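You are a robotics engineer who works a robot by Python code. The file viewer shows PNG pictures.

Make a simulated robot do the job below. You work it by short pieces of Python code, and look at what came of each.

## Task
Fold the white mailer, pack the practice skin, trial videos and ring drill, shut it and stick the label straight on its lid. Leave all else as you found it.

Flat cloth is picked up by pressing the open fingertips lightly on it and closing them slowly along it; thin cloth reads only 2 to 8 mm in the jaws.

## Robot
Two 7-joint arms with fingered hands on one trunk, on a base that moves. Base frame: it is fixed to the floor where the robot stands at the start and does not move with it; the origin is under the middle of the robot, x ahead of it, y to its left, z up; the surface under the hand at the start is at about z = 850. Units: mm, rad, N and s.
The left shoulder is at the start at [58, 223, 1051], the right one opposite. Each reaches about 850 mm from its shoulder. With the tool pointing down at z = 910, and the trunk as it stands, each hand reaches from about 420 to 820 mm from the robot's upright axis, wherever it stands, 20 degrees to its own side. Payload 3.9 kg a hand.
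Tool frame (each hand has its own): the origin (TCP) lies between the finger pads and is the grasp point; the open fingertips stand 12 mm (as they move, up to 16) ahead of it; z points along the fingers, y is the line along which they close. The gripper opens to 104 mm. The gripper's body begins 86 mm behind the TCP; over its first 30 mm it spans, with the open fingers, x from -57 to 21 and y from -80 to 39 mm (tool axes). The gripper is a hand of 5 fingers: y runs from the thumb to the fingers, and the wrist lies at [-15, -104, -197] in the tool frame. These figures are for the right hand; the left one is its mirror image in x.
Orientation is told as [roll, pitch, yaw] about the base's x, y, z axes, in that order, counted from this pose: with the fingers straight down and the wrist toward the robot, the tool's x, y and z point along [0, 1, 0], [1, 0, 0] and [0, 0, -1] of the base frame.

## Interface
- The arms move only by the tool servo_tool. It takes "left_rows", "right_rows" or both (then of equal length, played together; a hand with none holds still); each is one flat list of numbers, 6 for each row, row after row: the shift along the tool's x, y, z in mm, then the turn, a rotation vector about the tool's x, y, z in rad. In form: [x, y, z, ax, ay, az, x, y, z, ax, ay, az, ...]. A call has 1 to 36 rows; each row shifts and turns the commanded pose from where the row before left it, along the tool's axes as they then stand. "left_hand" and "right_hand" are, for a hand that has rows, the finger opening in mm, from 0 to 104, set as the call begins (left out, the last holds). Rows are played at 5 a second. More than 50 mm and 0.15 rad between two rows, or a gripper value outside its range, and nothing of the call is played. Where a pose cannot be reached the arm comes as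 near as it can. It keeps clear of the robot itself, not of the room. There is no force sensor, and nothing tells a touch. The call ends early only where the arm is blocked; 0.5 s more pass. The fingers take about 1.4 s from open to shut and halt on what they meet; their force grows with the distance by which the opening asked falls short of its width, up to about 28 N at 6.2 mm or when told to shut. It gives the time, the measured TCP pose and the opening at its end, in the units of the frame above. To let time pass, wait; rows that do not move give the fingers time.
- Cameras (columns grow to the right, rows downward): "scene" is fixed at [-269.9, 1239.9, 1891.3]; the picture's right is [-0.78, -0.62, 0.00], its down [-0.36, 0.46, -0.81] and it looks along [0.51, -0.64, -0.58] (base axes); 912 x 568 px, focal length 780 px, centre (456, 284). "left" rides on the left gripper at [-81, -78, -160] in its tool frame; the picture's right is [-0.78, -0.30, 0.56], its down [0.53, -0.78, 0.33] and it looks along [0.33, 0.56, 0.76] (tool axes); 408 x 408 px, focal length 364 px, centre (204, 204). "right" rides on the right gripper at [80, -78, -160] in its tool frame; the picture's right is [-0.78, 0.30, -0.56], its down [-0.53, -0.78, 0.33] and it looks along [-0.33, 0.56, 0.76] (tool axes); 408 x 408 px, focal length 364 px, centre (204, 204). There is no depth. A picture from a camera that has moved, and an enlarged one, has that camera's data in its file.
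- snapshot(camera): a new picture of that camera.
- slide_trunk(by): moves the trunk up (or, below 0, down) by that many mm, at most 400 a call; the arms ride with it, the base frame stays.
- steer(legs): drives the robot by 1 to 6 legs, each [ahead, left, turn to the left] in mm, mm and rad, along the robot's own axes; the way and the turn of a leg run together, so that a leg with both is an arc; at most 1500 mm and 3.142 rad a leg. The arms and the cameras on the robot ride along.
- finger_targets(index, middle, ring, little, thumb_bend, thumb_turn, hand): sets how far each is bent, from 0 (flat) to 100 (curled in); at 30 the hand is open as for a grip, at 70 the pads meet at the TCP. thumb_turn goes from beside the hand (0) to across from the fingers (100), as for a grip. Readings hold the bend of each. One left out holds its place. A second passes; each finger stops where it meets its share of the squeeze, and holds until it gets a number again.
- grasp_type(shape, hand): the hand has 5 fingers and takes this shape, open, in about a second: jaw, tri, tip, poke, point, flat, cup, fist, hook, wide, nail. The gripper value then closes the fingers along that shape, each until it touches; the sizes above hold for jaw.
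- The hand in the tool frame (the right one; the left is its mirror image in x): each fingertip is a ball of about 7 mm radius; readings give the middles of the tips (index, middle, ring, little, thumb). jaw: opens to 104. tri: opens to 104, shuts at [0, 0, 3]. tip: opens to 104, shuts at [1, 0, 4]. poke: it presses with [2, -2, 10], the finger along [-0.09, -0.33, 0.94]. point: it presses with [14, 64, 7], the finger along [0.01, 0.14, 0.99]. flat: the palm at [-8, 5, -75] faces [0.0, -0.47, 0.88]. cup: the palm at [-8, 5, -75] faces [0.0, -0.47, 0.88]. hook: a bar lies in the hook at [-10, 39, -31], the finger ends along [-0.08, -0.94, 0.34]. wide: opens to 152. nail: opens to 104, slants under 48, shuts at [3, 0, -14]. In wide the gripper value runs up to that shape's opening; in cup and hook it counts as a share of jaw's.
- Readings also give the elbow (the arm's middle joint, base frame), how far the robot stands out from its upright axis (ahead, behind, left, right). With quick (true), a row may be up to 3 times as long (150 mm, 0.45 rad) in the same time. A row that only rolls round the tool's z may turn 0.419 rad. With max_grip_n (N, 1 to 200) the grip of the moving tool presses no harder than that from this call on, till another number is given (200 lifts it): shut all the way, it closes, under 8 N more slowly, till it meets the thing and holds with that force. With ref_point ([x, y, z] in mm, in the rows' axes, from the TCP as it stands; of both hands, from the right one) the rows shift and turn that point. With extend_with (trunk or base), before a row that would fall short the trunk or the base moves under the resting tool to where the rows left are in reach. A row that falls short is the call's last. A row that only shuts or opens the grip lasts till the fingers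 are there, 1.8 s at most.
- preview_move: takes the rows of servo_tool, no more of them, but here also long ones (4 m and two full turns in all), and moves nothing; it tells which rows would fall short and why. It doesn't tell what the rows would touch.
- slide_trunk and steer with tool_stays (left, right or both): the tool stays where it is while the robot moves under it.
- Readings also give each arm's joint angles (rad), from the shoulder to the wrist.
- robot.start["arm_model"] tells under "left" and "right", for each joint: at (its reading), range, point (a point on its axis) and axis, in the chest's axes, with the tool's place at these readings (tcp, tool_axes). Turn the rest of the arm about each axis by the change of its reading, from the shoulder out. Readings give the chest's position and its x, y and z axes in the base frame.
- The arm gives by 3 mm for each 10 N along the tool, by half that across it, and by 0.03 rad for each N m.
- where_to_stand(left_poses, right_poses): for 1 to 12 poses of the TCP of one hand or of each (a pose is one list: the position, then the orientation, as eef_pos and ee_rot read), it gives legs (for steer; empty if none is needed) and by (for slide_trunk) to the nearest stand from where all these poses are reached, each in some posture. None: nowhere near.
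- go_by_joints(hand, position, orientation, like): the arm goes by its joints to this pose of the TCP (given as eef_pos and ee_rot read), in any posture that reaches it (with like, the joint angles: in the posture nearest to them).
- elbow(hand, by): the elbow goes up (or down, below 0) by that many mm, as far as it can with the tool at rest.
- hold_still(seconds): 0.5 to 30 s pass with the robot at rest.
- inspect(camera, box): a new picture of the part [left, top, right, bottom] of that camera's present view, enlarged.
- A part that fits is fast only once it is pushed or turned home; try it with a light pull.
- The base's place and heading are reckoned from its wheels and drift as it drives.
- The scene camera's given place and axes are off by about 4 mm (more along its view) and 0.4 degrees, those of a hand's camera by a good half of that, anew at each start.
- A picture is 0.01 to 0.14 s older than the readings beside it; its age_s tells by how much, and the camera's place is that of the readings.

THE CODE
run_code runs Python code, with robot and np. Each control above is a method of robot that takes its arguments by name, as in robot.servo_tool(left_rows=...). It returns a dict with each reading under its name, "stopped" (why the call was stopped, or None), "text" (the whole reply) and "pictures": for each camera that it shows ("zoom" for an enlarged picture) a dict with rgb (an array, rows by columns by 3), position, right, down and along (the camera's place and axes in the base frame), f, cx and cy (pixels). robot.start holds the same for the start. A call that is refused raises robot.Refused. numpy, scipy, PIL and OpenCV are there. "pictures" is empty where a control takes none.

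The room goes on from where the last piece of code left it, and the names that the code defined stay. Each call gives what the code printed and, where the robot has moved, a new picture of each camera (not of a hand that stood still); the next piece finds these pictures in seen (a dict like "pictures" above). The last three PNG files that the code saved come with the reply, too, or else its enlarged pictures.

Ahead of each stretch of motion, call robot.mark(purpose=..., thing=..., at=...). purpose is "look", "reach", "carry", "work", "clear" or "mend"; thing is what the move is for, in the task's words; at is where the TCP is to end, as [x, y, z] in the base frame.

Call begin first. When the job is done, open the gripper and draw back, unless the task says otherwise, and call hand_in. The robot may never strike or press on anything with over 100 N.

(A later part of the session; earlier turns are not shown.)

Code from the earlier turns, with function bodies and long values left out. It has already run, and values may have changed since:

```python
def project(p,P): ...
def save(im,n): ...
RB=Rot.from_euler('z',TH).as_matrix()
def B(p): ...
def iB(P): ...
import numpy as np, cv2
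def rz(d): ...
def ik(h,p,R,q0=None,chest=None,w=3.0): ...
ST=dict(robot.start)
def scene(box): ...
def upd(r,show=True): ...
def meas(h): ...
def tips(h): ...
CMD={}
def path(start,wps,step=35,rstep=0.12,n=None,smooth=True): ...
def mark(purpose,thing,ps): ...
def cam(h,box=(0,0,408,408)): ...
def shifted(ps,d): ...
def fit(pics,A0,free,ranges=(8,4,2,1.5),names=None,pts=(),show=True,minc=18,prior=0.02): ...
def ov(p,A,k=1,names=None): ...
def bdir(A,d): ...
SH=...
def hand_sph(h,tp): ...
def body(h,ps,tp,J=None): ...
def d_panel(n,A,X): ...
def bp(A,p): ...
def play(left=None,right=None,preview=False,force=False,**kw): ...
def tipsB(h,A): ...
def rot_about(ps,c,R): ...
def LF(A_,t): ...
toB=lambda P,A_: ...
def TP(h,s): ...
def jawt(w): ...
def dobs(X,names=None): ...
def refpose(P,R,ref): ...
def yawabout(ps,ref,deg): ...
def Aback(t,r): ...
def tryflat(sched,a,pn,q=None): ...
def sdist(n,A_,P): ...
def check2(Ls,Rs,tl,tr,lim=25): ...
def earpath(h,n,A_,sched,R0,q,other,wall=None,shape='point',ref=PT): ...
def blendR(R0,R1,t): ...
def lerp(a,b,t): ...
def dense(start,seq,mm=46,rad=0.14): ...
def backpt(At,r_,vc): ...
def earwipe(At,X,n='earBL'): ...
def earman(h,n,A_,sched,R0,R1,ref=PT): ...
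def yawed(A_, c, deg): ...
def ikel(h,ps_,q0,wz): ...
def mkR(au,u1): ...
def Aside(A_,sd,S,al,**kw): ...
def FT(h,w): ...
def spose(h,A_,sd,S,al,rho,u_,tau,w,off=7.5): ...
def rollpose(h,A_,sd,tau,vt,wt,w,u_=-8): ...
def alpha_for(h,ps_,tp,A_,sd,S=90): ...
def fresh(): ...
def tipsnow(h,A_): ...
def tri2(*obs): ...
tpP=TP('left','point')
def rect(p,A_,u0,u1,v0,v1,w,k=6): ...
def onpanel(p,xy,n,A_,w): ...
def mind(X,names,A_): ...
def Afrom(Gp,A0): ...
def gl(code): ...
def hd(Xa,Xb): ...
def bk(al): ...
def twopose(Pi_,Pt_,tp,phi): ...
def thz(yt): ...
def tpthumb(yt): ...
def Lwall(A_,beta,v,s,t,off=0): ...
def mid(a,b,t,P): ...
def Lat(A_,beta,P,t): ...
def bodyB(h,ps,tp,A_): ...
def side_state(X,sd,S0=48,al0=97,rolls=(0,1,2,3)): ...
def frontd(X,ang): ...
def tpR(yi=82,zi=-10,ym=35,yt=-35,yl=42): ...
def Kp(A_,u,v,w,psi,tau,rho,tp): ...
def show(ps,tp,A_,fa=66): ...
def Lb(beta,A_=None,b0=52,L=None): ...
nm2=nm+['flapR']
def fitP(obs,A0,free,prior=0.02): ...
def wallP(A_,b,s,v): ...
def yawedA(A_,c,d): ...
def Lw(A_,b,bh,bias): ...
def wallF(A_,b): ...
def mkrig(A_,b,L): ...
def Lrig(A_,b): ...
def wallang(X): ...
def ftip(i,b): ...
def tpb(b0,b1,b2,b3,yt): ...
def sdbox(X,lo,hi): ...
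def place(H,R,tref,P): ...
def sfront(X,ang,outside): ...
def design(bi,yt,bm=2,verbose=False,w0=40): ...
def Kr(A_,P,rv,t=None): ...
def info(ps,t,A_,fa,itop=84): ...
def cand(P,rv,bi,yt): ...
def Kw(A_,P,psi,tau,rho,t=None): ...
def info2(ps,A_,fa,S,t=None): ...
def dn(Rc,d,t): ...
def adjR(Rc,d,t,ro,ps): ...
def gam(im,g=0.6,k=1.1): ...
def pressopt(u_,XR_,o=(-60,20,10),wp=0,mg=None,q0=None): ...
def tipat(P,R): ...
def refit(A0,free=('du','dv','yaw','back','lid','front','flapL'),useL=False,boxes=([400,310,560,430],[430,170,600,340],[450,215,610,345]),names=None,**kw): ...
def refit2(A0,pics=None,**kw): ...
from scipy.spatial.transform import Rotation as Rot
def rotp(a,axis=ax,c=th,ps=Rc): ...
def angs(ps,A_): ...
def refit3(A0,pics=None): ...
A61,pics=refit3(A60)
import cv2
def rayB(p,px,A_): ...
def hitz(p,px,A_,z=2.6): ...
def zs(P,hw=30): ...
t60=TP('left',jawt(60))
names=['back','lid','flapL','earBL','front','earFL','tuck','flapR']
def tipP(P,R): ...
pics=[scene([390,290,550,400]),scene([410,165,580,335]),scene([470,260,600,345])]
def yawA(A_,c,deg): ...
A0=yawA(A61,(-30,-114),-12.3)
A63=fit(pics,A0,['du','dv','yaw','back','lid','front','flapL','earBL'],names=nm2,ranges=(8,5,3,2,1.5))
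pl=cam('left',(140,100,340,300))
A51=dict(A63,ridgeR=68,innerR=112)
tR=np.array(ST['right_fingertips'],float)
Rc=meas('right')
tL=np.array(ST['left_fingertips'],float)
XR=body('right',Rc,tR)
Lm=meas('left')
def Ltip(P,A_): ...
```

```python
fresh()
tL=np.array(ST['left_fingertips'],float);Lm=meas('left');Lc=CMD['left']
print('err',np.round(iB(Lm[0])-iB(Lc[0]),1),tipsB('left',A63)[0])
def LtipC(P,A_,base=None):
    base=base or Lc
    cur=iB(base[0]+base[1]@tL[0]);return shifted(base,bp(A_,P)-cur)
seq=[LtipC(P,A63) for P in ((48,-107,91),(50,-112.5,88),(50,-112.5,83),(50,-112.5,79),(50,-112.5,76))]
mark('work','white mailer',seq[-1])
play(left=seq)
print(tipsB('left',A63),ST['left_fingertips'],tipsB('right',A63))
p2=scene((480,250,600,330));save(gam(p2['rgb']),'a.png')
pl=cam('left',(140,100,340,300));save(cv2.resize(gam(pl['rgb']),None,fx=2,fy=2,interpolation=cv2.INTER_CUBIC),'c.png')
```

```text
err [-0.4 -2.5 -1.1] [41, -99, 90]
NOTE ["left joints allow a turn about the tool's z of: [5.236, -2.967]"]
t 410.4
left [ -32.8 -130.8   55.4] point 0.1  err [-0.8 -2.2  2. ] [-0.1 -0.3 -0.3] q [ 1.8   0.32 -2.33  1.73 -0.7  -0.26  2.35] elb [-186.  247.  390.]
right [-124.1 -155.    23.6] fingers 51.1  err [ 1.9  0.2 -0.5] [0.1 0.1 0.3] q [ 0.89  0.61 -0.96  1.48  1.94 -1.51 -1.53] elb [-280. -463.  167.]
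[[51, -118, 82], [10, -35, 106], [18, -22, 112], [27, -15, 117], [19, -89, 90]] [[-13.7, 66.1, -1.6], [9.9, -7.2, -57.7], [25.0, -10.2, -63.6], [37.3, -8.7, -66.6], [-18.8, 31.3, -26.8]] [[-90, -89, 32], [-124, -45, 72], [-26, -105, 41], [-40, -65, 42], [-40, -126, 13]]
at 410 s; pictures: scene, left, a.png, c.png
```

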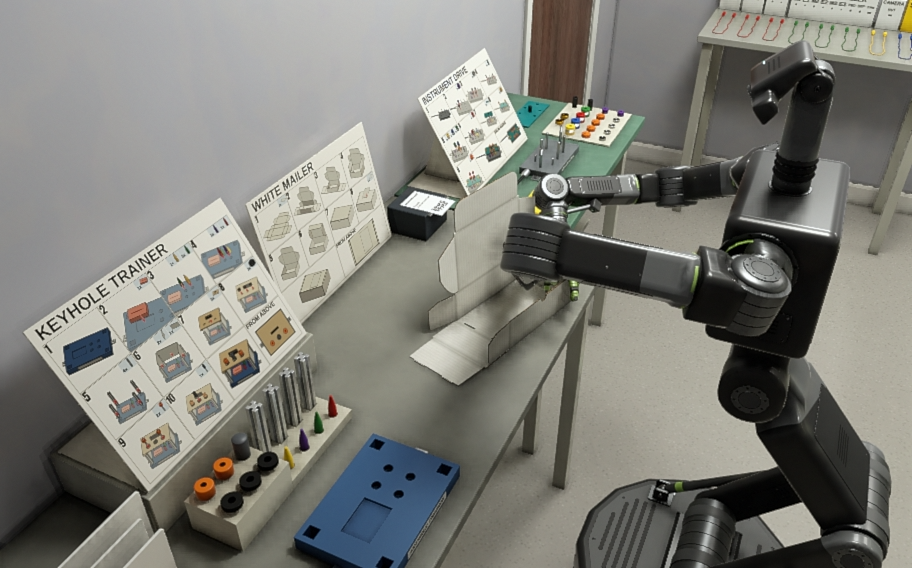

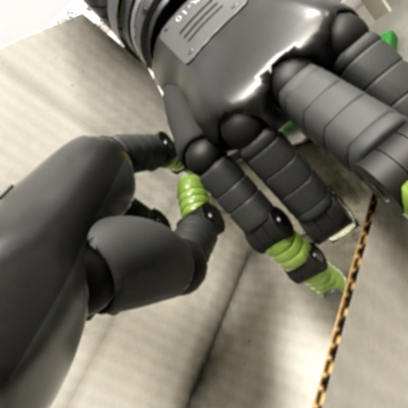

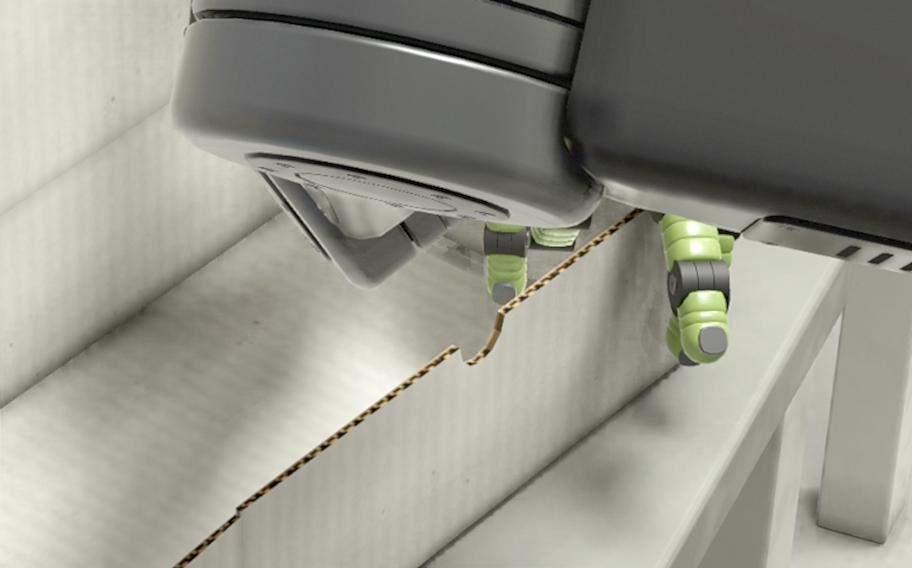

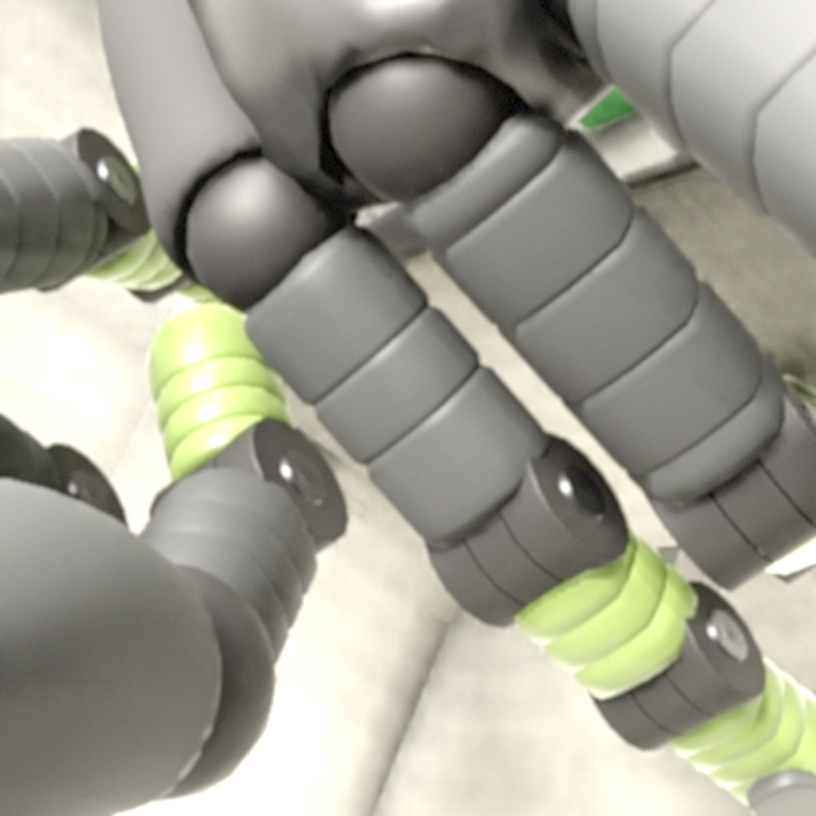

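```python
p2=zs(bp(A63,(25,-110,4)),30);save(gam(p2['rgb']),'a.png')
pr=cam('right',(220,165,300,245));save(cv2.resize(gam(pr['rgb']),None,fx=2,fy=2,interpolation=cv2.INTER_CUBIC),'b.png')
pl=cam('left',(225,160,365,300));save(ov(pl,A63,2),'c.png')
```

```text
at 410 s; pictures: a.png, b.png, c.png
```

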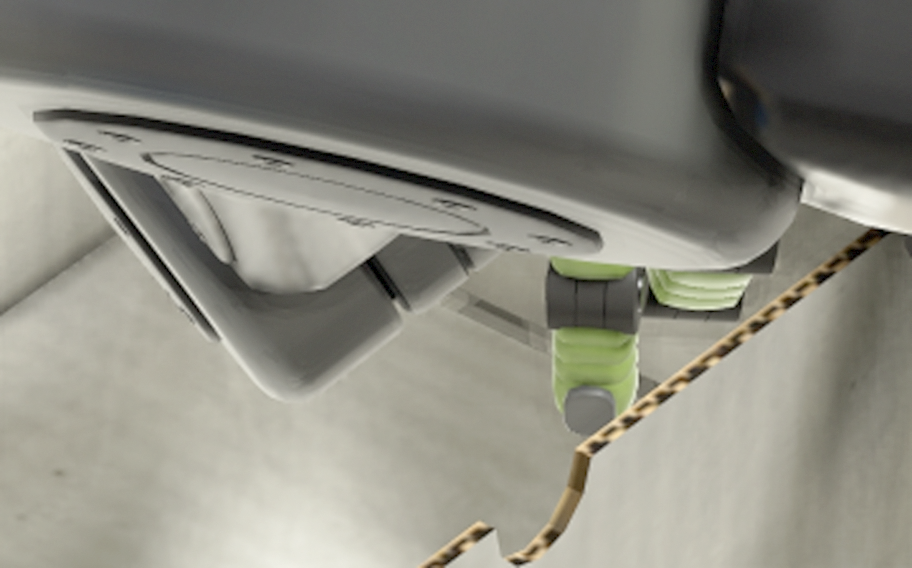

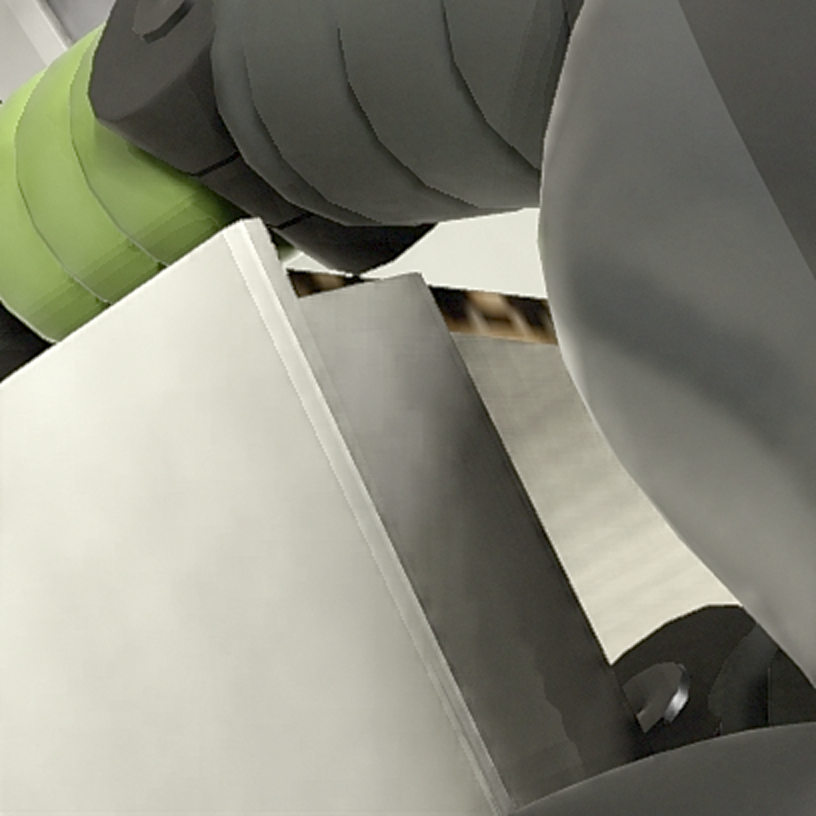

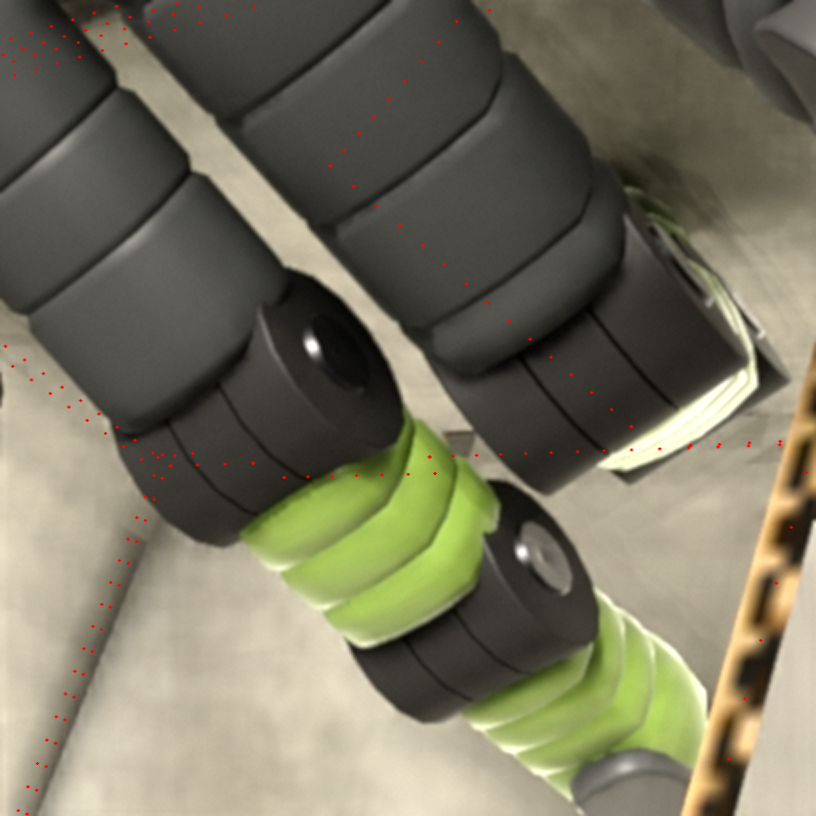

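```python
def hitu(p,px,A_,u):
    o,d=rayB(p,px,A_);return o+d*(u-o[0])/d[0]
def hitv(p,px,A_,v):
    o,d=rayB(p,px,A_);return o+d*(v-o[1])/d[1]
print(rayB(pr,(180,143),A63))
for k,px in dict(ro=(299,299),ri=(421,274)).items(): print(k,hitu(pr,np.array(px)/2,A63,-68.5).round(1))
for k,px in dict(wo=(222,232),wi=(262,221),w2=(243,219)).items(): print(k,hitu(pr,np.array(px)/2,A63,-72.5).round(1))
pr2=cam('right',(130,170,330,370));save(ov(pr2,dict(A63,ridgeR=68,innerR=112),2),'b.png')
```

```text
(array([ -16.97079492, -257.52346624,  145.4       ]), array([-0.31710816,  0.85352978, -0.413436  ]))
ro [ -68.5 -121.8   76.8]
ri [ -68.5 -115.7   79.6]
wo [ -72.5 -123.2   75.6]
wi [ -72.5 -121.6   76.7]
w2 [ -72.5 -123.    76.7]
at 410 s; pictures: b.png
```

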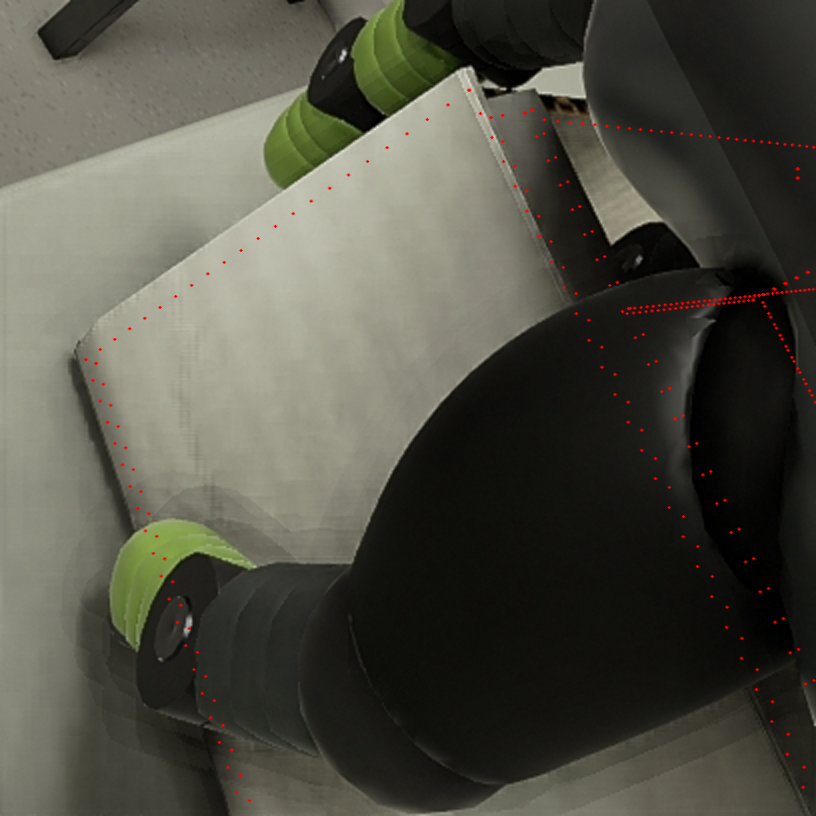

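```python
seq=[LtipC(P,A63) for P in ((50,-111,85),(50.5,-108.5,87),(50,-108.3,83),(49,-107,79.5),(48,-105.7,76),(47,-104.4,72))]
mark('work','white mailer',seq[-1])
play(left=seq)
print(tipsB('left',A63),ST['left_fingertips'][0],tipsB('right',A63))
p2=zs(bp(A63,(25,-110,4)),40);save(gam(p2['rgb']),'a.png')
pr=cam('right',(220,165,300,245));save(cv2.resize(gam(pr['rgb']),None,fx=2,fy=2,interpolation=cv2.INTER_CUBIC),'b.png')
```

```text
NOTE ["left joints allow a turn about the tool's z of: [5.236, -2.967]"]
t 412.1
left [ -32.2 -120.3   52.4] point 0.1  err [ 0.4 -0.4  3. ] [-0.4 -0.2  0.1] q [ 1.78  0.35 -2.32  1.74 -0.74 -0.26  2.37] elb [-191.  255.  385.]
right [-123.4 -155.2   21.3] fingers 51.6  err [ 2.6  0.  -2.8] [0.1 0.1 0.3] q [ 0.89  0.61 -0.96  1.48  1.94 -1.51 -1.54] elb [-284. -460.  170.]
[[48, -108, 80], [7, -25, 103], [15, -12, 109], [24, -4, 114], [17, -79, 87]] [-14.2, 66.9, -2.6] [[-89, -89, 30], [-123, -45, 69], [-25, -105, 39], [-40, -65, 40], [-37, -126, 10]]
at 412 s; pictures: scene, left, a.png, b.png
```

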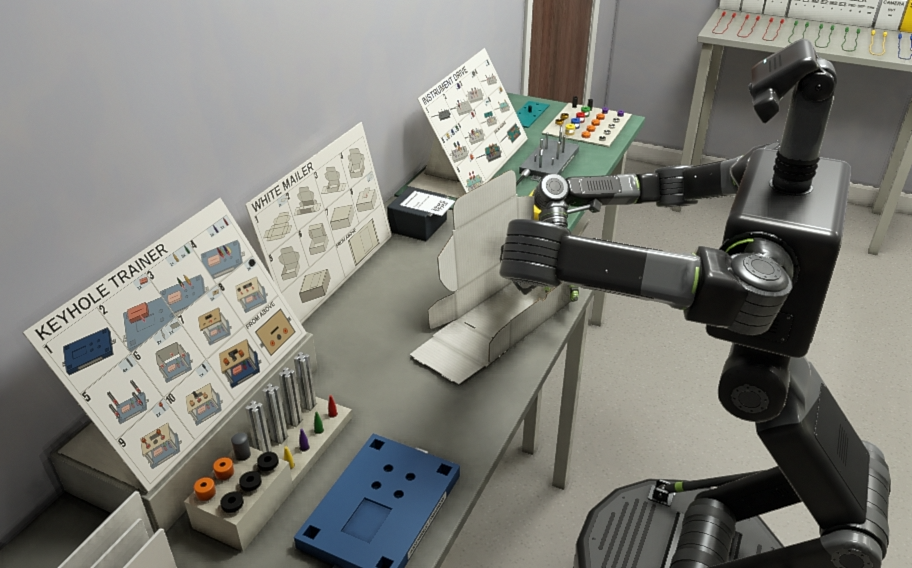

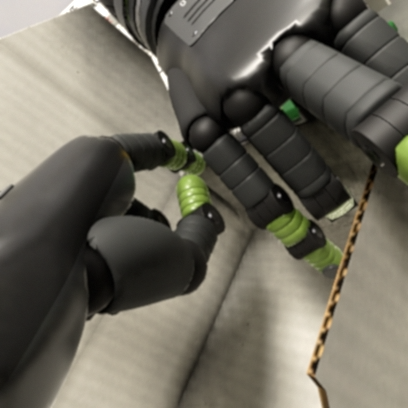

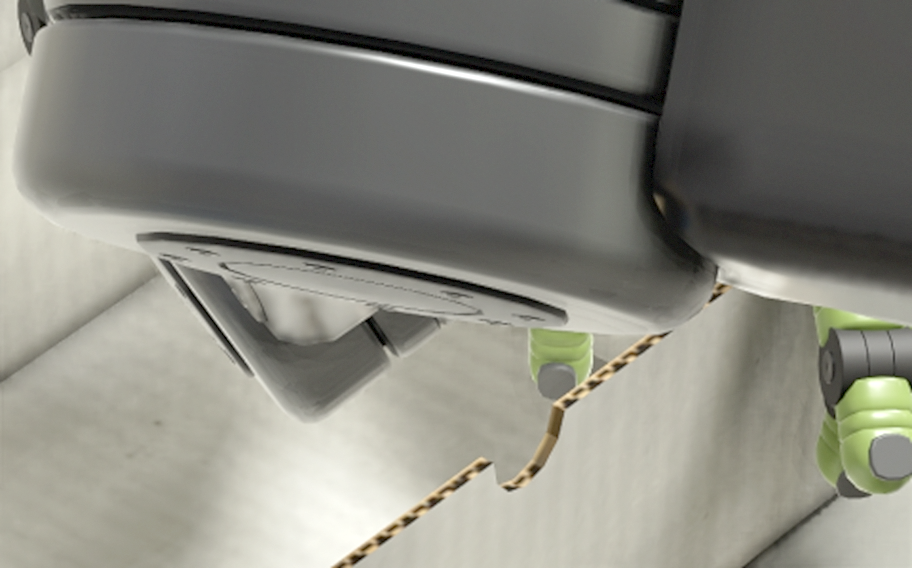

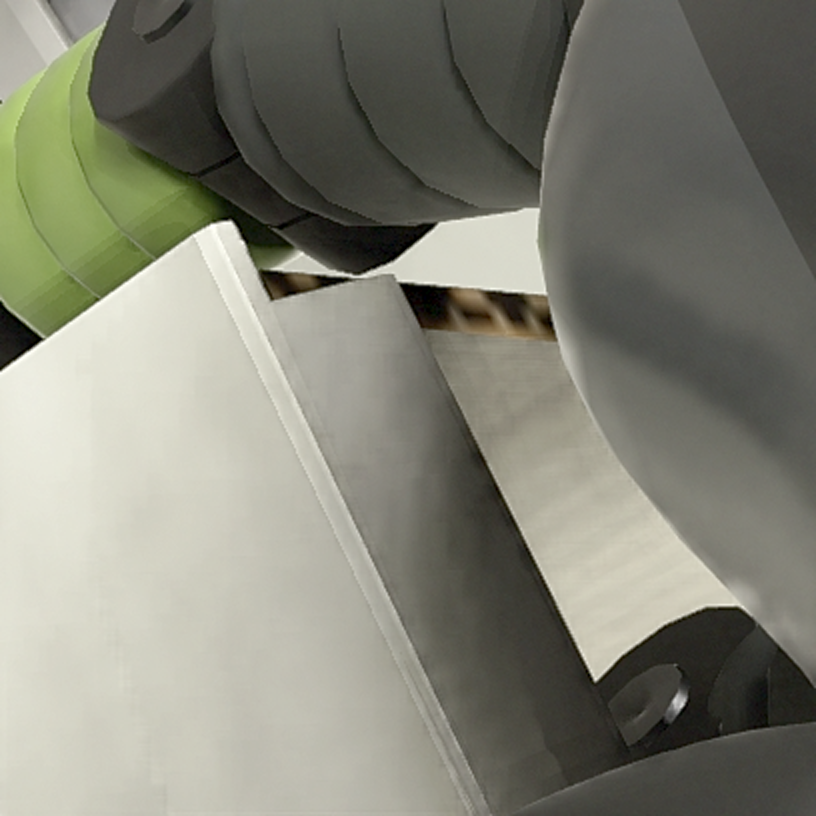

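```python
seq=[LtipC(P,A63) for P in ((49,-107,82),(51,-109,87),(52,-114,87),(52,-114,82),(51,-112.5,77.5))]
mark('work','white mailer',seq[-1])
play(left=seq)
print(tipsB('left',A63),ST['left_fingertips'][0])
th=tips('right')[4];R0=CMD['right']
seq=[rot_about(R0,th,rz(-a)) for a in (3,6,8)]
X=body('left',meas('left'),np.array(ST['left_fingertips'],float));XR=body('right',rot_about(meas('right'),th,rz(-8)),np.array(ST['right_fingertips'],float))
D=np.linalg.norm(X[:,None,:3]-XR[None,:,:3],axis=2)-X[:,None,3]-XR[None,:,3];print('apart',D.min().round(1))
print(toB(iB(seq[-1][0]+seq[-1][1]@np.array(ST['right_fingertips'][0])),A63).round(),toB(iB(seq[-1][0]+seq[-1][1]@np.array(ST['right_fingertips'][2])),A63).round())
if D.min()>5:
    mark('work','white mailer',seq[-1]);play(right=seq)
print(tipsB('left',A63),tipsB('right',A63),ST['right_bend'])
p2=zs(bp(A63,(10,-110,4)),40);save(gam(p2['rgb']),'a.png')
pr=cam('right',(200,155,300,255));save(cv2.resize(gam(pr['rgb']),None,fx=2,fy=2,interpolation=cv2.INTER_CUBIC),'b.png')
```

```text
NOTE ["left joints allow a turn about the tool's z of: [5.236, -2.967]"]
t 413.4
left [ -30.8 -128.8   57.2] point 0.1  err [ 0.2 -0.   2.3] [-0.1 -0.2  0. ] q [ 1.8   0.32 -2.33  1.73 -0.7  -0.26  2.35] elb [-190.  248.  392.]
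right [-123.2 -155.5   21.7] fingers 51.4  err [ 2.8 -0.2 -2.4] [0.1 0.1 0.3] q [ 0.89  0.61 -0.96  1.48  1.94 -1.51 -1.54] elb [-284. -460.  170.]
[[51, -113, 82], [11, -33, 108], [19, -20, 114], [28, -13, 119], [21, -87, 92]] [-13.7, 63.3, -1.1]
apart 13.9
[-86. -82.  32.] [ -25. -107.   42.]
NOTE ["right joints allow a turn about the tool's z of: [3.665, -2.094]"]
t 414.9
left [ -31.9 -129.    56.1] point 0.1  err [-0.9 -0.2  1.2] [ 0.  -0.1 -0.1] q [ 1.8   0.32 -2.33  1.73 -0.7  -0.26  2.35] elb [-190.  248.  392.]
right [-120.2 -151.6   23.6] fingers 51.6  err [ 2.8  1.8 -0.5] [0.2 0.  0.5] q [ 0.85  0.65 -0.94  1.55  1.91 -1.4  -1.44] elb [-295. -471.  165.]
[[49, -114, 79], [10, -34, 107], [18, -21, 113], [27, -13, 118], [20, -88, 91]] [[-84, -80, 32], [-112, -32, 72], [-22, -104, 42], [-31, -63, 42], [-38, -124, 13]] [44.0, 2.0, 81.0, 59.0, 54.0, 99.0]
at 415 s; pictures: scene, right, left, a.png, b.png
```

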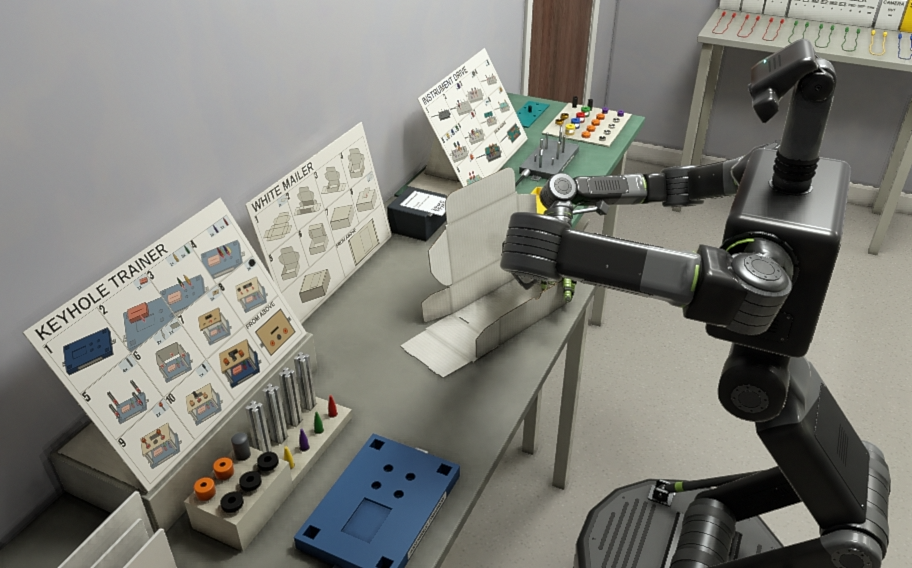

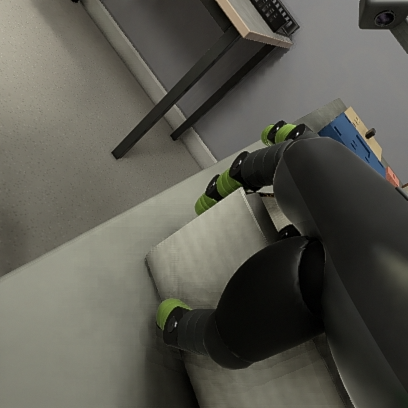

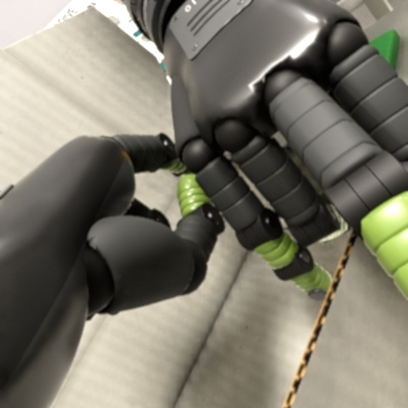

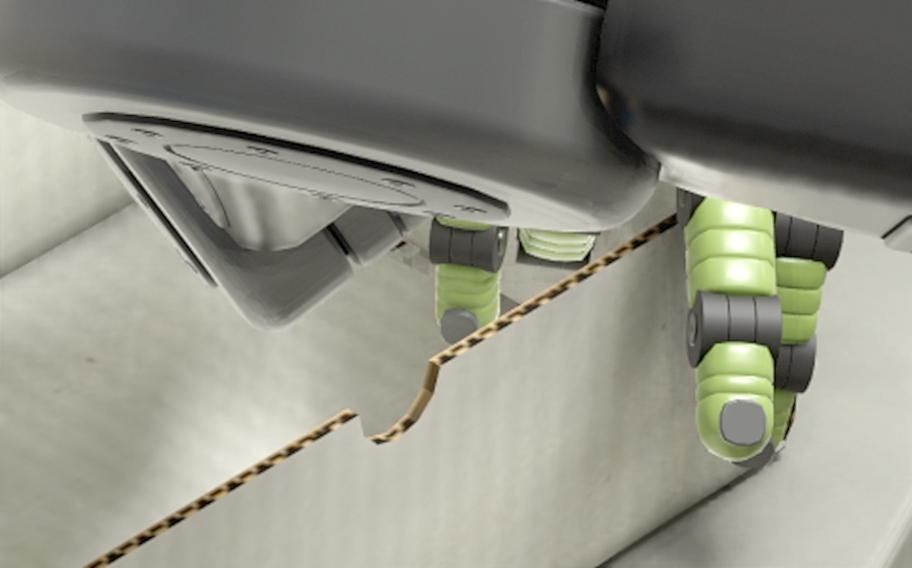

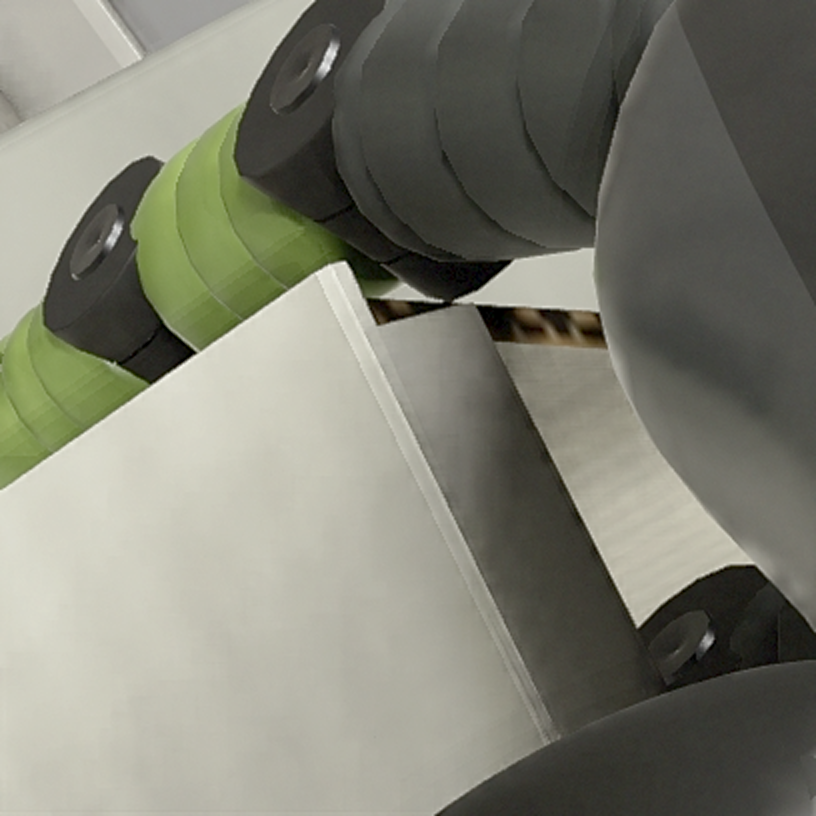

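```python
pics=[scene([385,285,545,395]),scene([405,160,575,330]),scene([470,260,600,345])]
A0=yawA(A63,(-30,-114),-7.5)
A64=fit(pics,A0,['du','dv','yaw','back','lid','front','flapL','earBL'],names=nm2,ranges=(12,8,5,3,2,1.5))
save(ov(pics[0],A64,1),'a.png')
print(tipsB('left',A64),tipsB('right',A64))
p2=zs(bp(A64,(10,-110,4)),20);im=gam(p2['rgb']);save(im,'b.png')
for P in ((52,-107.7,2.6),(23,-107.7,2.6),(23,-111.7,2.6),(-23,-107.7,2.6),(-23,-111.7,2.6)): print(P,np.ravel(project(p2,np.array([B(bp(A64,P))]))).round())
pl=cam('left');save(ov(pl,A64,2),'c.png')
print(toB(iB(np.array(pl['position'])),A64).round())
```

```text
{'du': -31.0, 'dv': -71.7, 'yaw': -21.5, 'back': 83.6, 'lid': 0.2, 'front': 90.6, 'flapL': 8.5, 'earBL': -14.6} n 458 inl 434 med 0.27
[[48, -106, 79], [2, -30, 107], [8, -16, 113], [17, -8, 118], [16, -83, 91]] [[-88, -85, 32], [-120, -40, 72], [-24, -103, 42], [-37, -63, 42], [-37, -124, 13]]
(52, -107.7, 2.6) [202. 168.]
(23, -107.7, 2.6) [351. 254.]
(23, -111.7, 2.6) [370. 242.]
(-23, -107.7, 2.6) [594. 393.]
(-23, -111.7, 2.6) [613. 381.]
[-142.  -25.  160.]
at 415 s; pictures: a.png, b.png, c.png
```

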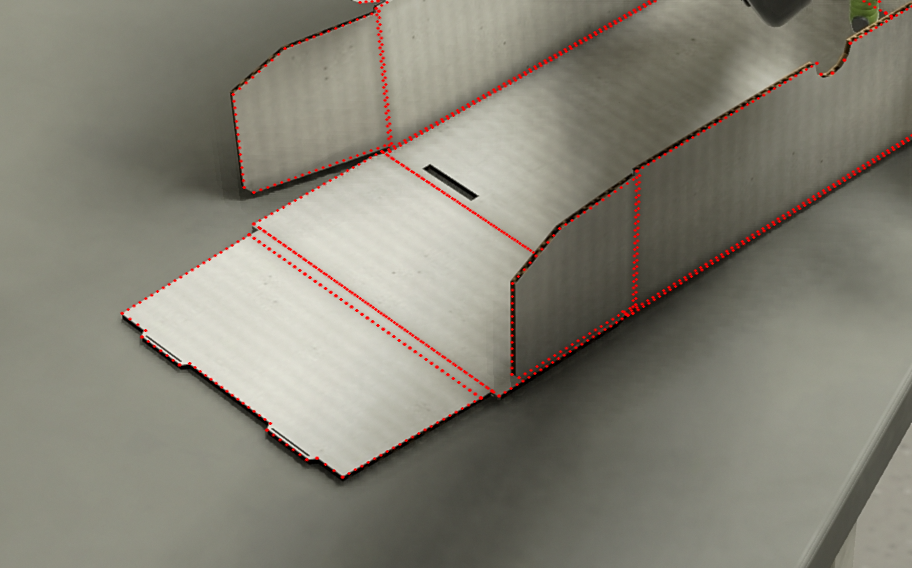

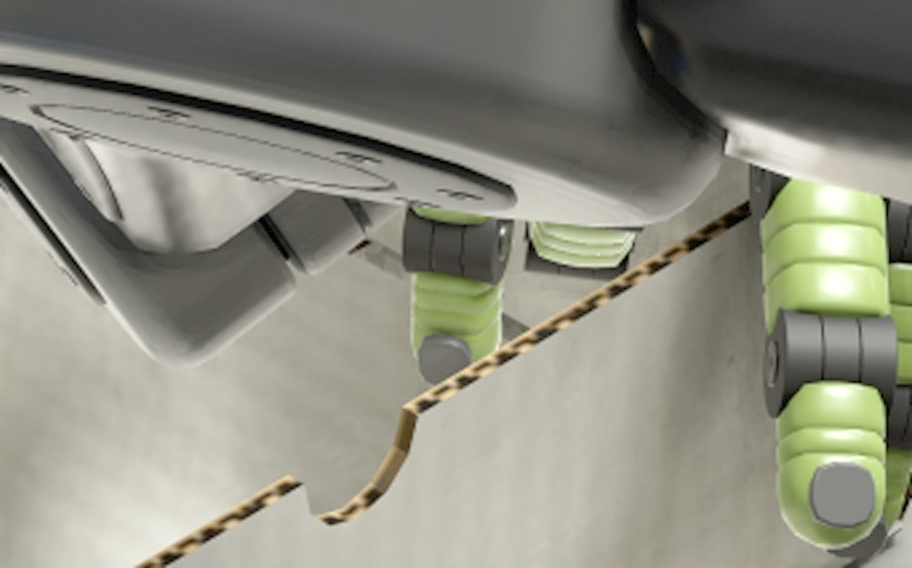

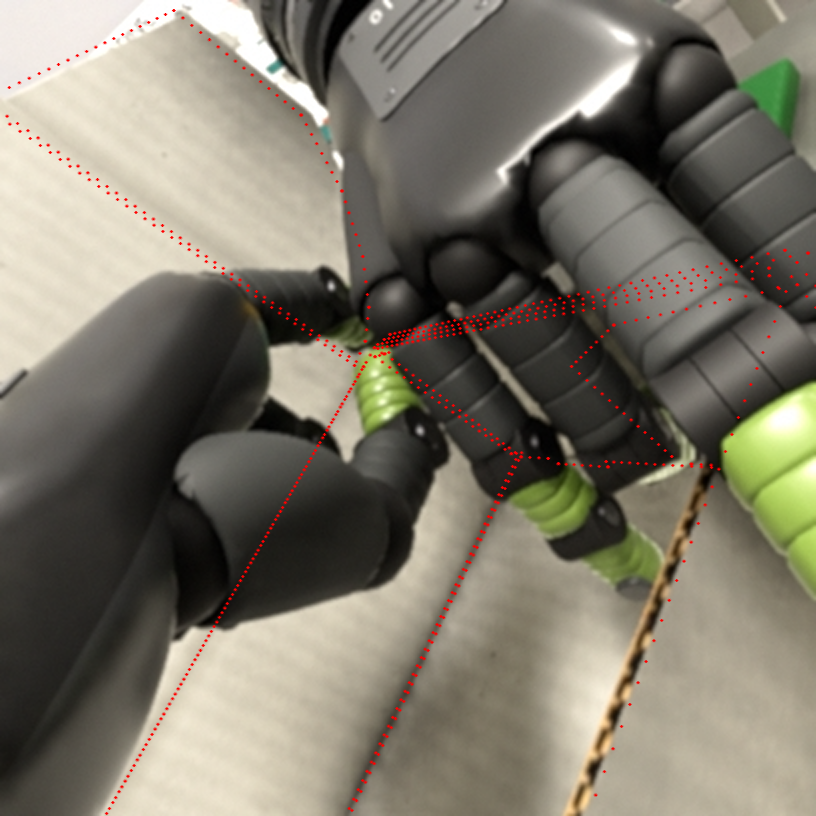

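```python
print(list(SH))
tR=np.array(ST['right_fingertips'],float);Rc=meas('right');Tw=tips('right');rg=Tw[2];th=Tw[4]
Ah=dict(A64,ridgeR=65,innerR=115,back=89)
def hand_rep(ps,t,A_,lab=''):
    X=bodyB('right',ps,t,A_);Xw=body('right',ps,t);g=X[:,4]
    E=np.c_[np.linspace(-68,68,69),np.full(69,-110.5),np.full(69,76.5)]
    D=np.linalg.norm(X[:,None,:3]-E[None],axis=2)-X[:,None,3];i,j=np.unravel_index(D.argmin(),D.shape)
    q,e,J=ik('right',ps[0],ps[1])
    T_=toB(np.array([iB(ps[0]+ps[1]@x) for x in t]),A_).round().astype(int).tolist()
    print(lab,'edge',[int(D[g==k].min()) for k in range(6)],'near',X[i].round(),'| outer',[int(d_panel('sideR',A_,Xw[g==k]).min()) for k in(4,5)],'flap',int(d_panel('flapR',A_,Xw).min()),'back',int(d_panel('back',A_,Xw).min()),'front',[int(frontd(X[g==k],90)[0].min()) for k in range(4)],'ik',round(e,1),q.round(1),T_)
vax=bdir(A64,(0,1,0));uax=bdir(A64,(1,0,0))
for ro in (0,15,20,25,30):
  for ti in (0,10):
    R=Rot.from_rotvec(vax*np.radians(ro)).as_matrix()@Rot.from_rotvec(uax*np.radians(ti)).as_matrix()
    hand_rep(rot_about(Rc,rg,R),tR,Ah,f'roll {ro} tilt {ti}')
H=hand_sph('right',tR);print(H[H[:,4]==5].round().astype(int).tolist())
G=Lwall(A64,86,100,56,22);print(ik('left',G[0],G[1],q0=np.array([1.2,.8,-1.6,1.4,-.1,.4,2.6]))[:2],iB(G[0]))
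```

```text
['flat', 'jaw', 'nail60', 'poke', 'point', 'flatT', 'jaw50', 'jaw0']
roll 0 tilt 0 edge [4, 15, 15, 26, 27, 14] near [ -74. -104.   86.    9.    0.] | outer [0, 15] flap -3 back 55 front [1, 7, 11, 23] ik 0.0 [ 0.9  0.7 -1.   1.5  1.9 -1.4 -1.5] [[-88, -85, 32], [-120, -40, 72], [-24, -103, 42], [-37, -63, 42], [-37, -124, 13]]
roll 0 tilt 10 edge [2, 12, 8, 21, 33, 13] near [ -74. -112.   86.    9.    0.] | outer [-5, 15] flap 10 back 58 front [1, 10, 11, 23] ik 0.0 [ 0.8  0.7 -0.9  1.5  2.  -1.4 -1.6] [[-88, -84, 35], [-120, -46, 82], [-24, -103, 42], [-37, -64, 49], [-37, -119, 10]]
roll 15 tilt 0 edge [12, 21, 16, 25, 28, 12] near [  15. -109.  104.   15.    5.] | outer [0, 14] flap -19 back 36 front [3, 17, 17, 27] ik 0.0 [ 0.9  0.6 -1.   1.3  2.1 -1.5 -1.4] [[-88, -85, 49], [-109, -40, 96], [-24, -103, 42], [-36, -63, 46], [-44, -124, 17]]
roll 15 tilt 10 edge [9, 19, 10, 19, 34, 12] near [ -69. -104.   94.    9.    0.] | outer [-5, 13] flap 1 back 42 front [4, 22, 18, 29] ik 0.0 [ 0.8  0.6 -0.8  1.4  2.1 -1.5 -1.6] [[-87, -84, 52], [-106, -46, 106], [-24, -103, 42], [-35, -64, 52], [-45, -119, 14]]
roll 20 tilt 0 edge [15, 21, 16, 23, 28, 8] near [  25. -117.   99.   15.    5.] | outer [0, 10] flap -20 back 30 front [3, 21, 19, 27] ik 0.0 [ 0.9  0.6 -1.   1.3  2.2 -1.6 -1.4] [[-87, -85, 54], [-104, -40, 103], [-24, -103, 42], [-36, -63, 47], [-46, -124, 19]]
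roll 20 tilt 10 edge [13, 20, 10, 18, 35, 9] near [  19. -122.   98.   15.    5.] | outer [-5, 10] flap 1 back 37 front [3, 26, 21, 30] ik 0.0 [ 0.8  0.6 -0.8  1.3  2.2 -1.5 -1.5] [[-86, -84, 57], [-100, -46, 113], [-24, -103, 42], [-34, -64, 53], [-47, -119, 16]]
roll 25 tilt 0 edge [18, 21, 16, 21, 28, 4] near [  30. -117.   95.   15.    5.] | outer [0, 5] flap -17 back 24 front [3, 26, 22, 28] ik 0.0 [ 0.9  0.5 -0.9  1.2  2.2 -1.6 -1.4] [[-86, -85, 60], [-98, -40, 109], [-24, -103, 42], [-35, -63, 48], [-48, -124, 21]]
roll 25 tilt 10 edge [16, 20, 11, 16, 35, 6] near [  24. -122.   94.   15.    5.] | outer [-5, 6] flap 0 back 33 front [2, 31, 23, 31] ik 0.0 [ 0.8  0.5 -0.8  1.2  2.2 -1.6 -1.5] [[-84, -84, 63], [-93, -46, 119], [-24, -103, 42], [-33, -64, 54], [-49, -119, 18]]
roll 30 tilt 0 edge [20, 21, 16, 19, 28, 0] near [  35. -117.   90.   15.    5.] | outer [0, 1] flap -17 back 19 front [2, 31, 24, 28] ik 0.0 [ 0.9  0.5 -0.9  1.1  2.3 -1.7 -1.4] [[-84, -85, 65], [-92, -40, 116], [-24, -103, 42], [-35, -63, 49], [-50, -124, 24]]
roll 30 tilt 10 edge [19, 20, 10, 13, 36, 2] near [  24. -114.   93.   15.    5.] | outer [-5, 2] flap 0 back 28 front [1, 36, 26, 32] ik 0.0 [ 0.7  0.5 -0.8  1.2  2.3 -1.6 -1.5] [[-82, -84, 68], [-86, -46, 125], [-24, -103, 42], [-31, -64, 55], [-51, -119, 21]]
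[[8, 15, -80, 15, 5], [6, 6, -84, 15, 5], [5, -3, -88, 15, 5], [3, -12, -92, 15, 5], [2, -20, -96, 15, 5], [0, -29, -100, 15, 5], [-1, -38, -104, 15, 5], [-10, 17, -80, 15, 5], [-10, 8, -84, 15, 5], [-11, -1, -88, 15, 5], [-11, -10, -92, 15, 5], [-11, -20, -96, 15, 5], [-12, -29, -100, 15, 5], [-12, -38, -104, 15, 5], [-28, 13, -82, 15, 5], [-27, 4, -86, 15, 5], [-26, -4, -89, 15, 5], [-25, -12, -93, 15, 5], [-25, -21, -97, 15, 5], [-24, -29, -100, 15, 5], [-23, -38, -104, 15, 5], [-44, 5, -86, 15, 5], [-42, -4, -90, 15, 5], [-39, -12, -93, 15, 5], [-37, -21, -97, 15, 5], [-35, -29, -100, 15, 5], [-32, -38, -104, 15, 5]]
(array([ 1.34769607,  0.44529463, -1.90772211,  0.80224729,  0.09439735,
        0.85143751,  2.62272129]), np.float64(0.029946719437883615)) [75.80598533 -6.32554523 57.66358681]
at 415 s; pictures: none, as the robot has not moved
```

```python
A51=dict(A64,ridgeR=65,innerR=115)
Gp=Lwall(A64,84,99,56,22);Go=Lwall(A64,88,99,56,22);G5=(Gp[0],Go[1])
appr=[shifted(G5,bdir(A64,d)) for d in ((-25,116,48),(-4,88,31),(3,45,11),(1,20,4),(0,0,0))]
def tipA(P,R,A_): return refpose(bp(A_,P),R,tpP[0])
Ra=G5[1];Rb_=CMD['left'][1]
wps=[tipA((46,-102,96),Rb_,A64),tipA((32,-58,112),Rb_,A64),tipA((20,20,124),blendR(Rb_,Ra,0.1),A64),tipA((16,120,136),blendR(Rb_,Ra,0.35),A64),tipA((45,205,135),blendR(Rb_,Ra,0.7),A64),appr[0]]
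b1=path(CMD['left'],wps,step=40,rstep=0.13)
for p_ in b1:
    X=body('left',p_,tpP);print(toB(iB(p_[0]+p_[1]@tpP[0]),A64).round(),{k:int(v) for k,v in mind(X,names,A51).items()},int(dobs(X).min()))
check2(b1,[meas('right')],tpP,np.array(ST['right_fingertips'],float))
b2=path(appr[0],appr[1:],step=30)
t104=TP('left',jawt(104))
X=body('left',appr[0],t104);print('jaw open',{k:int(v) for k,v in mind(X,names[:6],A51).items()},int(dobs(X).min()))
for p_ in b2:
    X=body('left',p_,t60);print(toB(iB(p_[0]),A64).round(),{k:int(v) for k,v in mind(X,names[:6],A51).items()},int(dobs(X).min()))
play(left=b1+b2,preview=True)
```

```text
[ 41. -88. 105.] {'back': 42, 'lid': 34, 'flapL': 104, 'earBL': 129, 'front': 48, 'earFL': 93, 'tuck': 74, 'flapR': 36} 96
[ 30. -47. 114.] {'back': 56, 'lid': 45, 'flapL': 84, 'earBL': 108, 'front': 48, 'earFL': 83, 'tuck': 80, 'flapR': 69} 105
[ 23.  -7. 120.] {'back': 66, 'lid': 52, 'flapL': 74, 'earBL': 94, 'front': 49, 'earFL': 72, 'tuck': 85, 'flapR': 106} 112
[ 19.  32. 126.] {'back': 72, 'lid': 57, 'flapL': 73, 'earBL': 92, 'front': 51, 'earFL': 57, 'tuck': 91, 'flapR': 142} 115
[ 17.  70. 131.] {'back': 77, 'lid': 59, 'flapL': 67, 'earBL': 88, 'front': 57, 'earFL': 59, 'tuck': 89, 'flapR': 178} 117
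[ 16. 104. 135.] {'back': 81, 'lid': 61, 'flapL': 60, 'earBL': 82, 'front': 68, 'earFL': 64, 'tuck': 91, 'flapR': 210} 117
[ 17. 132. 137.] {'back': 84, 'lid': 66, 'flapL': 56, 'earBL': 85, 'front': 81, 'earFL': 71, 'tuck': 97, 'flapR': 237} 116
[ 21. 158. 138.] {'back': 91, 'lid': 76, 'flapL': 48, 'earBL': 89, 'front': 99, 'earFL': 80, 'tuck': 107, 'flapR': 261} 113
[ 28. 182. 138.] {'back': 100, 'lid': 88, 'flapL': 43, 'earBL': 90, 'front': 119, 'earFL': 93, 'tuck': 120, 'flapR': 283} 111
[ 38. 200. 136.] {'back': 107, 'lid': 98, 'flapL': 43, 'earBL': 90, 'front': 135, 'earFL': 104, 'tuck': 127, 'flapR': 298} 106
[ 51. 208. 134.] {'back': 108, 'lid': 100, 'flapL': 41, 'earBL': 86, 'front': 144, 'earFL': 110, 'tuck': 130, 'flapR': 305} 100
[ 68. 213. 129.] {'back': 107, 'lid': 101, 'flapL': 40, 'earBL': 79, 'front': 154, 'earFL': 118, 'tuck': 132, 'flapR': 308} 83
[ 90. 214. 123.] {'back': 106, 'lid': 101, 'flapL': 44, 'earBL': 71, 'front': 165, 'earFL': 126, 'tuck': 135, 'flapR': 309} 64
[115. 210. 116.] {'back': 104, 'lid': 101, 'flapL': 53, 'earBL': 66, 'front': 172, 'earFL': 134, 'tuck': 138, 'flapR': 307} 49
hands apart [13, 41, 72, 107, 140, 172, 198, 224, 249, 267, 278, 287, 296, 302]
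jaw open {'back': 100, 'lid': 100, 'flapL': 54, 'earBL': 48, 'front': 114, 'earFL': 79} 49
[ 70. 197.  94.] {'back': 77, 'lid': 80, 'flapL': 42, 'earBL': 25, 'front': 122, 'earFL': 95} 49
[ 75. 175.  82.] {'back': 57, 'lid': 62, 'flapL': 37, 'earBL': 11, 'front': 112, 'earFL': 91} 38
[ 79. 150.  71.] {'back': 40, 'lid': 45, 'flapL': 32, 'earBL': 14, 'front': 101, 'earFL': 90} 27
[ 79. 125.  63.] {'back': 29, 'lid': 31, 'flapL': 31, 'earBL': 12, 'front': 91, 'earFL': 85} 19
[77. 99. 57.] {'back': 28, 'lid': 28, 'flapL': 12, 'earBL': -5, 'front': 86, 'earFL': 72} 14
PREVIEW: every row is in reach
at 415 s; pictures: scene
```

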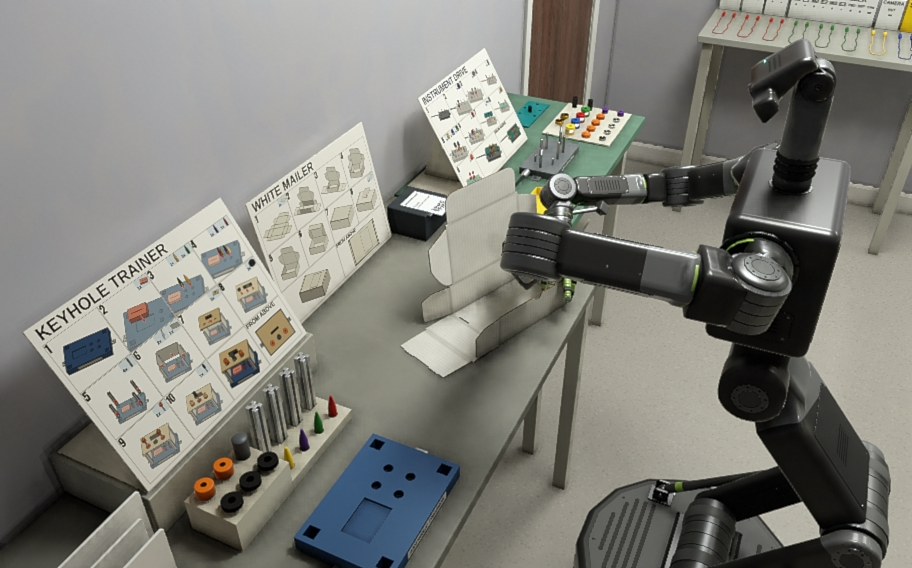

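```python
mark('reach','white mailer',G5)
play(left=b1)
r=robot.grasp_type(shape='jaw',hand='left');upd(r,False)
pics=[scene([385,285,545,395]),scene([405,160,575,330]),scene([470,240,600,345])]
A65=fit(pics,A64,['du','dv','yaw','back','lid','front','flapL','earBL'],names=nm2,ranges=(10,6,3,2,1.5))
save(ov(pics[1],A65,1),'a.png')
p2=zs(bp(A65,(10,-110,25)),45);save(gam(p2['rgb']),'b.png')
print(tipsB('right',A65),ST['right_bend'])
```

```text
NOTE ["left joints allow a turn about the tool's z of: [0.175, -0.349]"]
t 418.2
left [ 94.7 107.4 105.6] point 96.2  err [-1.8 -1.8  0.1] [-0.1 -0.2 -0.2] q [ 1.35  0.56 -1.7   0.62 -0.13  1.15  2.71] elb [-222.  317.  267.]
right [-119.7 -151.4   23.8] fingers 50.9  err [ 3.3  2.  -0.3] [ 0.1 -0.1  0.7] q [ 0.85  0.65 -0.93  1.57  1.91 -1.4  -1.42] elb [-295. -473.  162.]
{'du': -30.6, 'dv': -74.9, 'yaw': -28.1, 'back': 71.5, 'lid': 10.7, 'front': 101.8, 'flapL': 10.8, 'earBL': -21.9} n 375 inl 335 med 0.35
[[-81, -92, 32], [-118, -50, 72], [-15, -103, 43], [-33, -64, 42], [-26, -124, 13]] [44.0, 2.0, 81.0, 59.0, 55.0, 99.0]
at 422 s; pictures: scene, left, a.png, b.png
```

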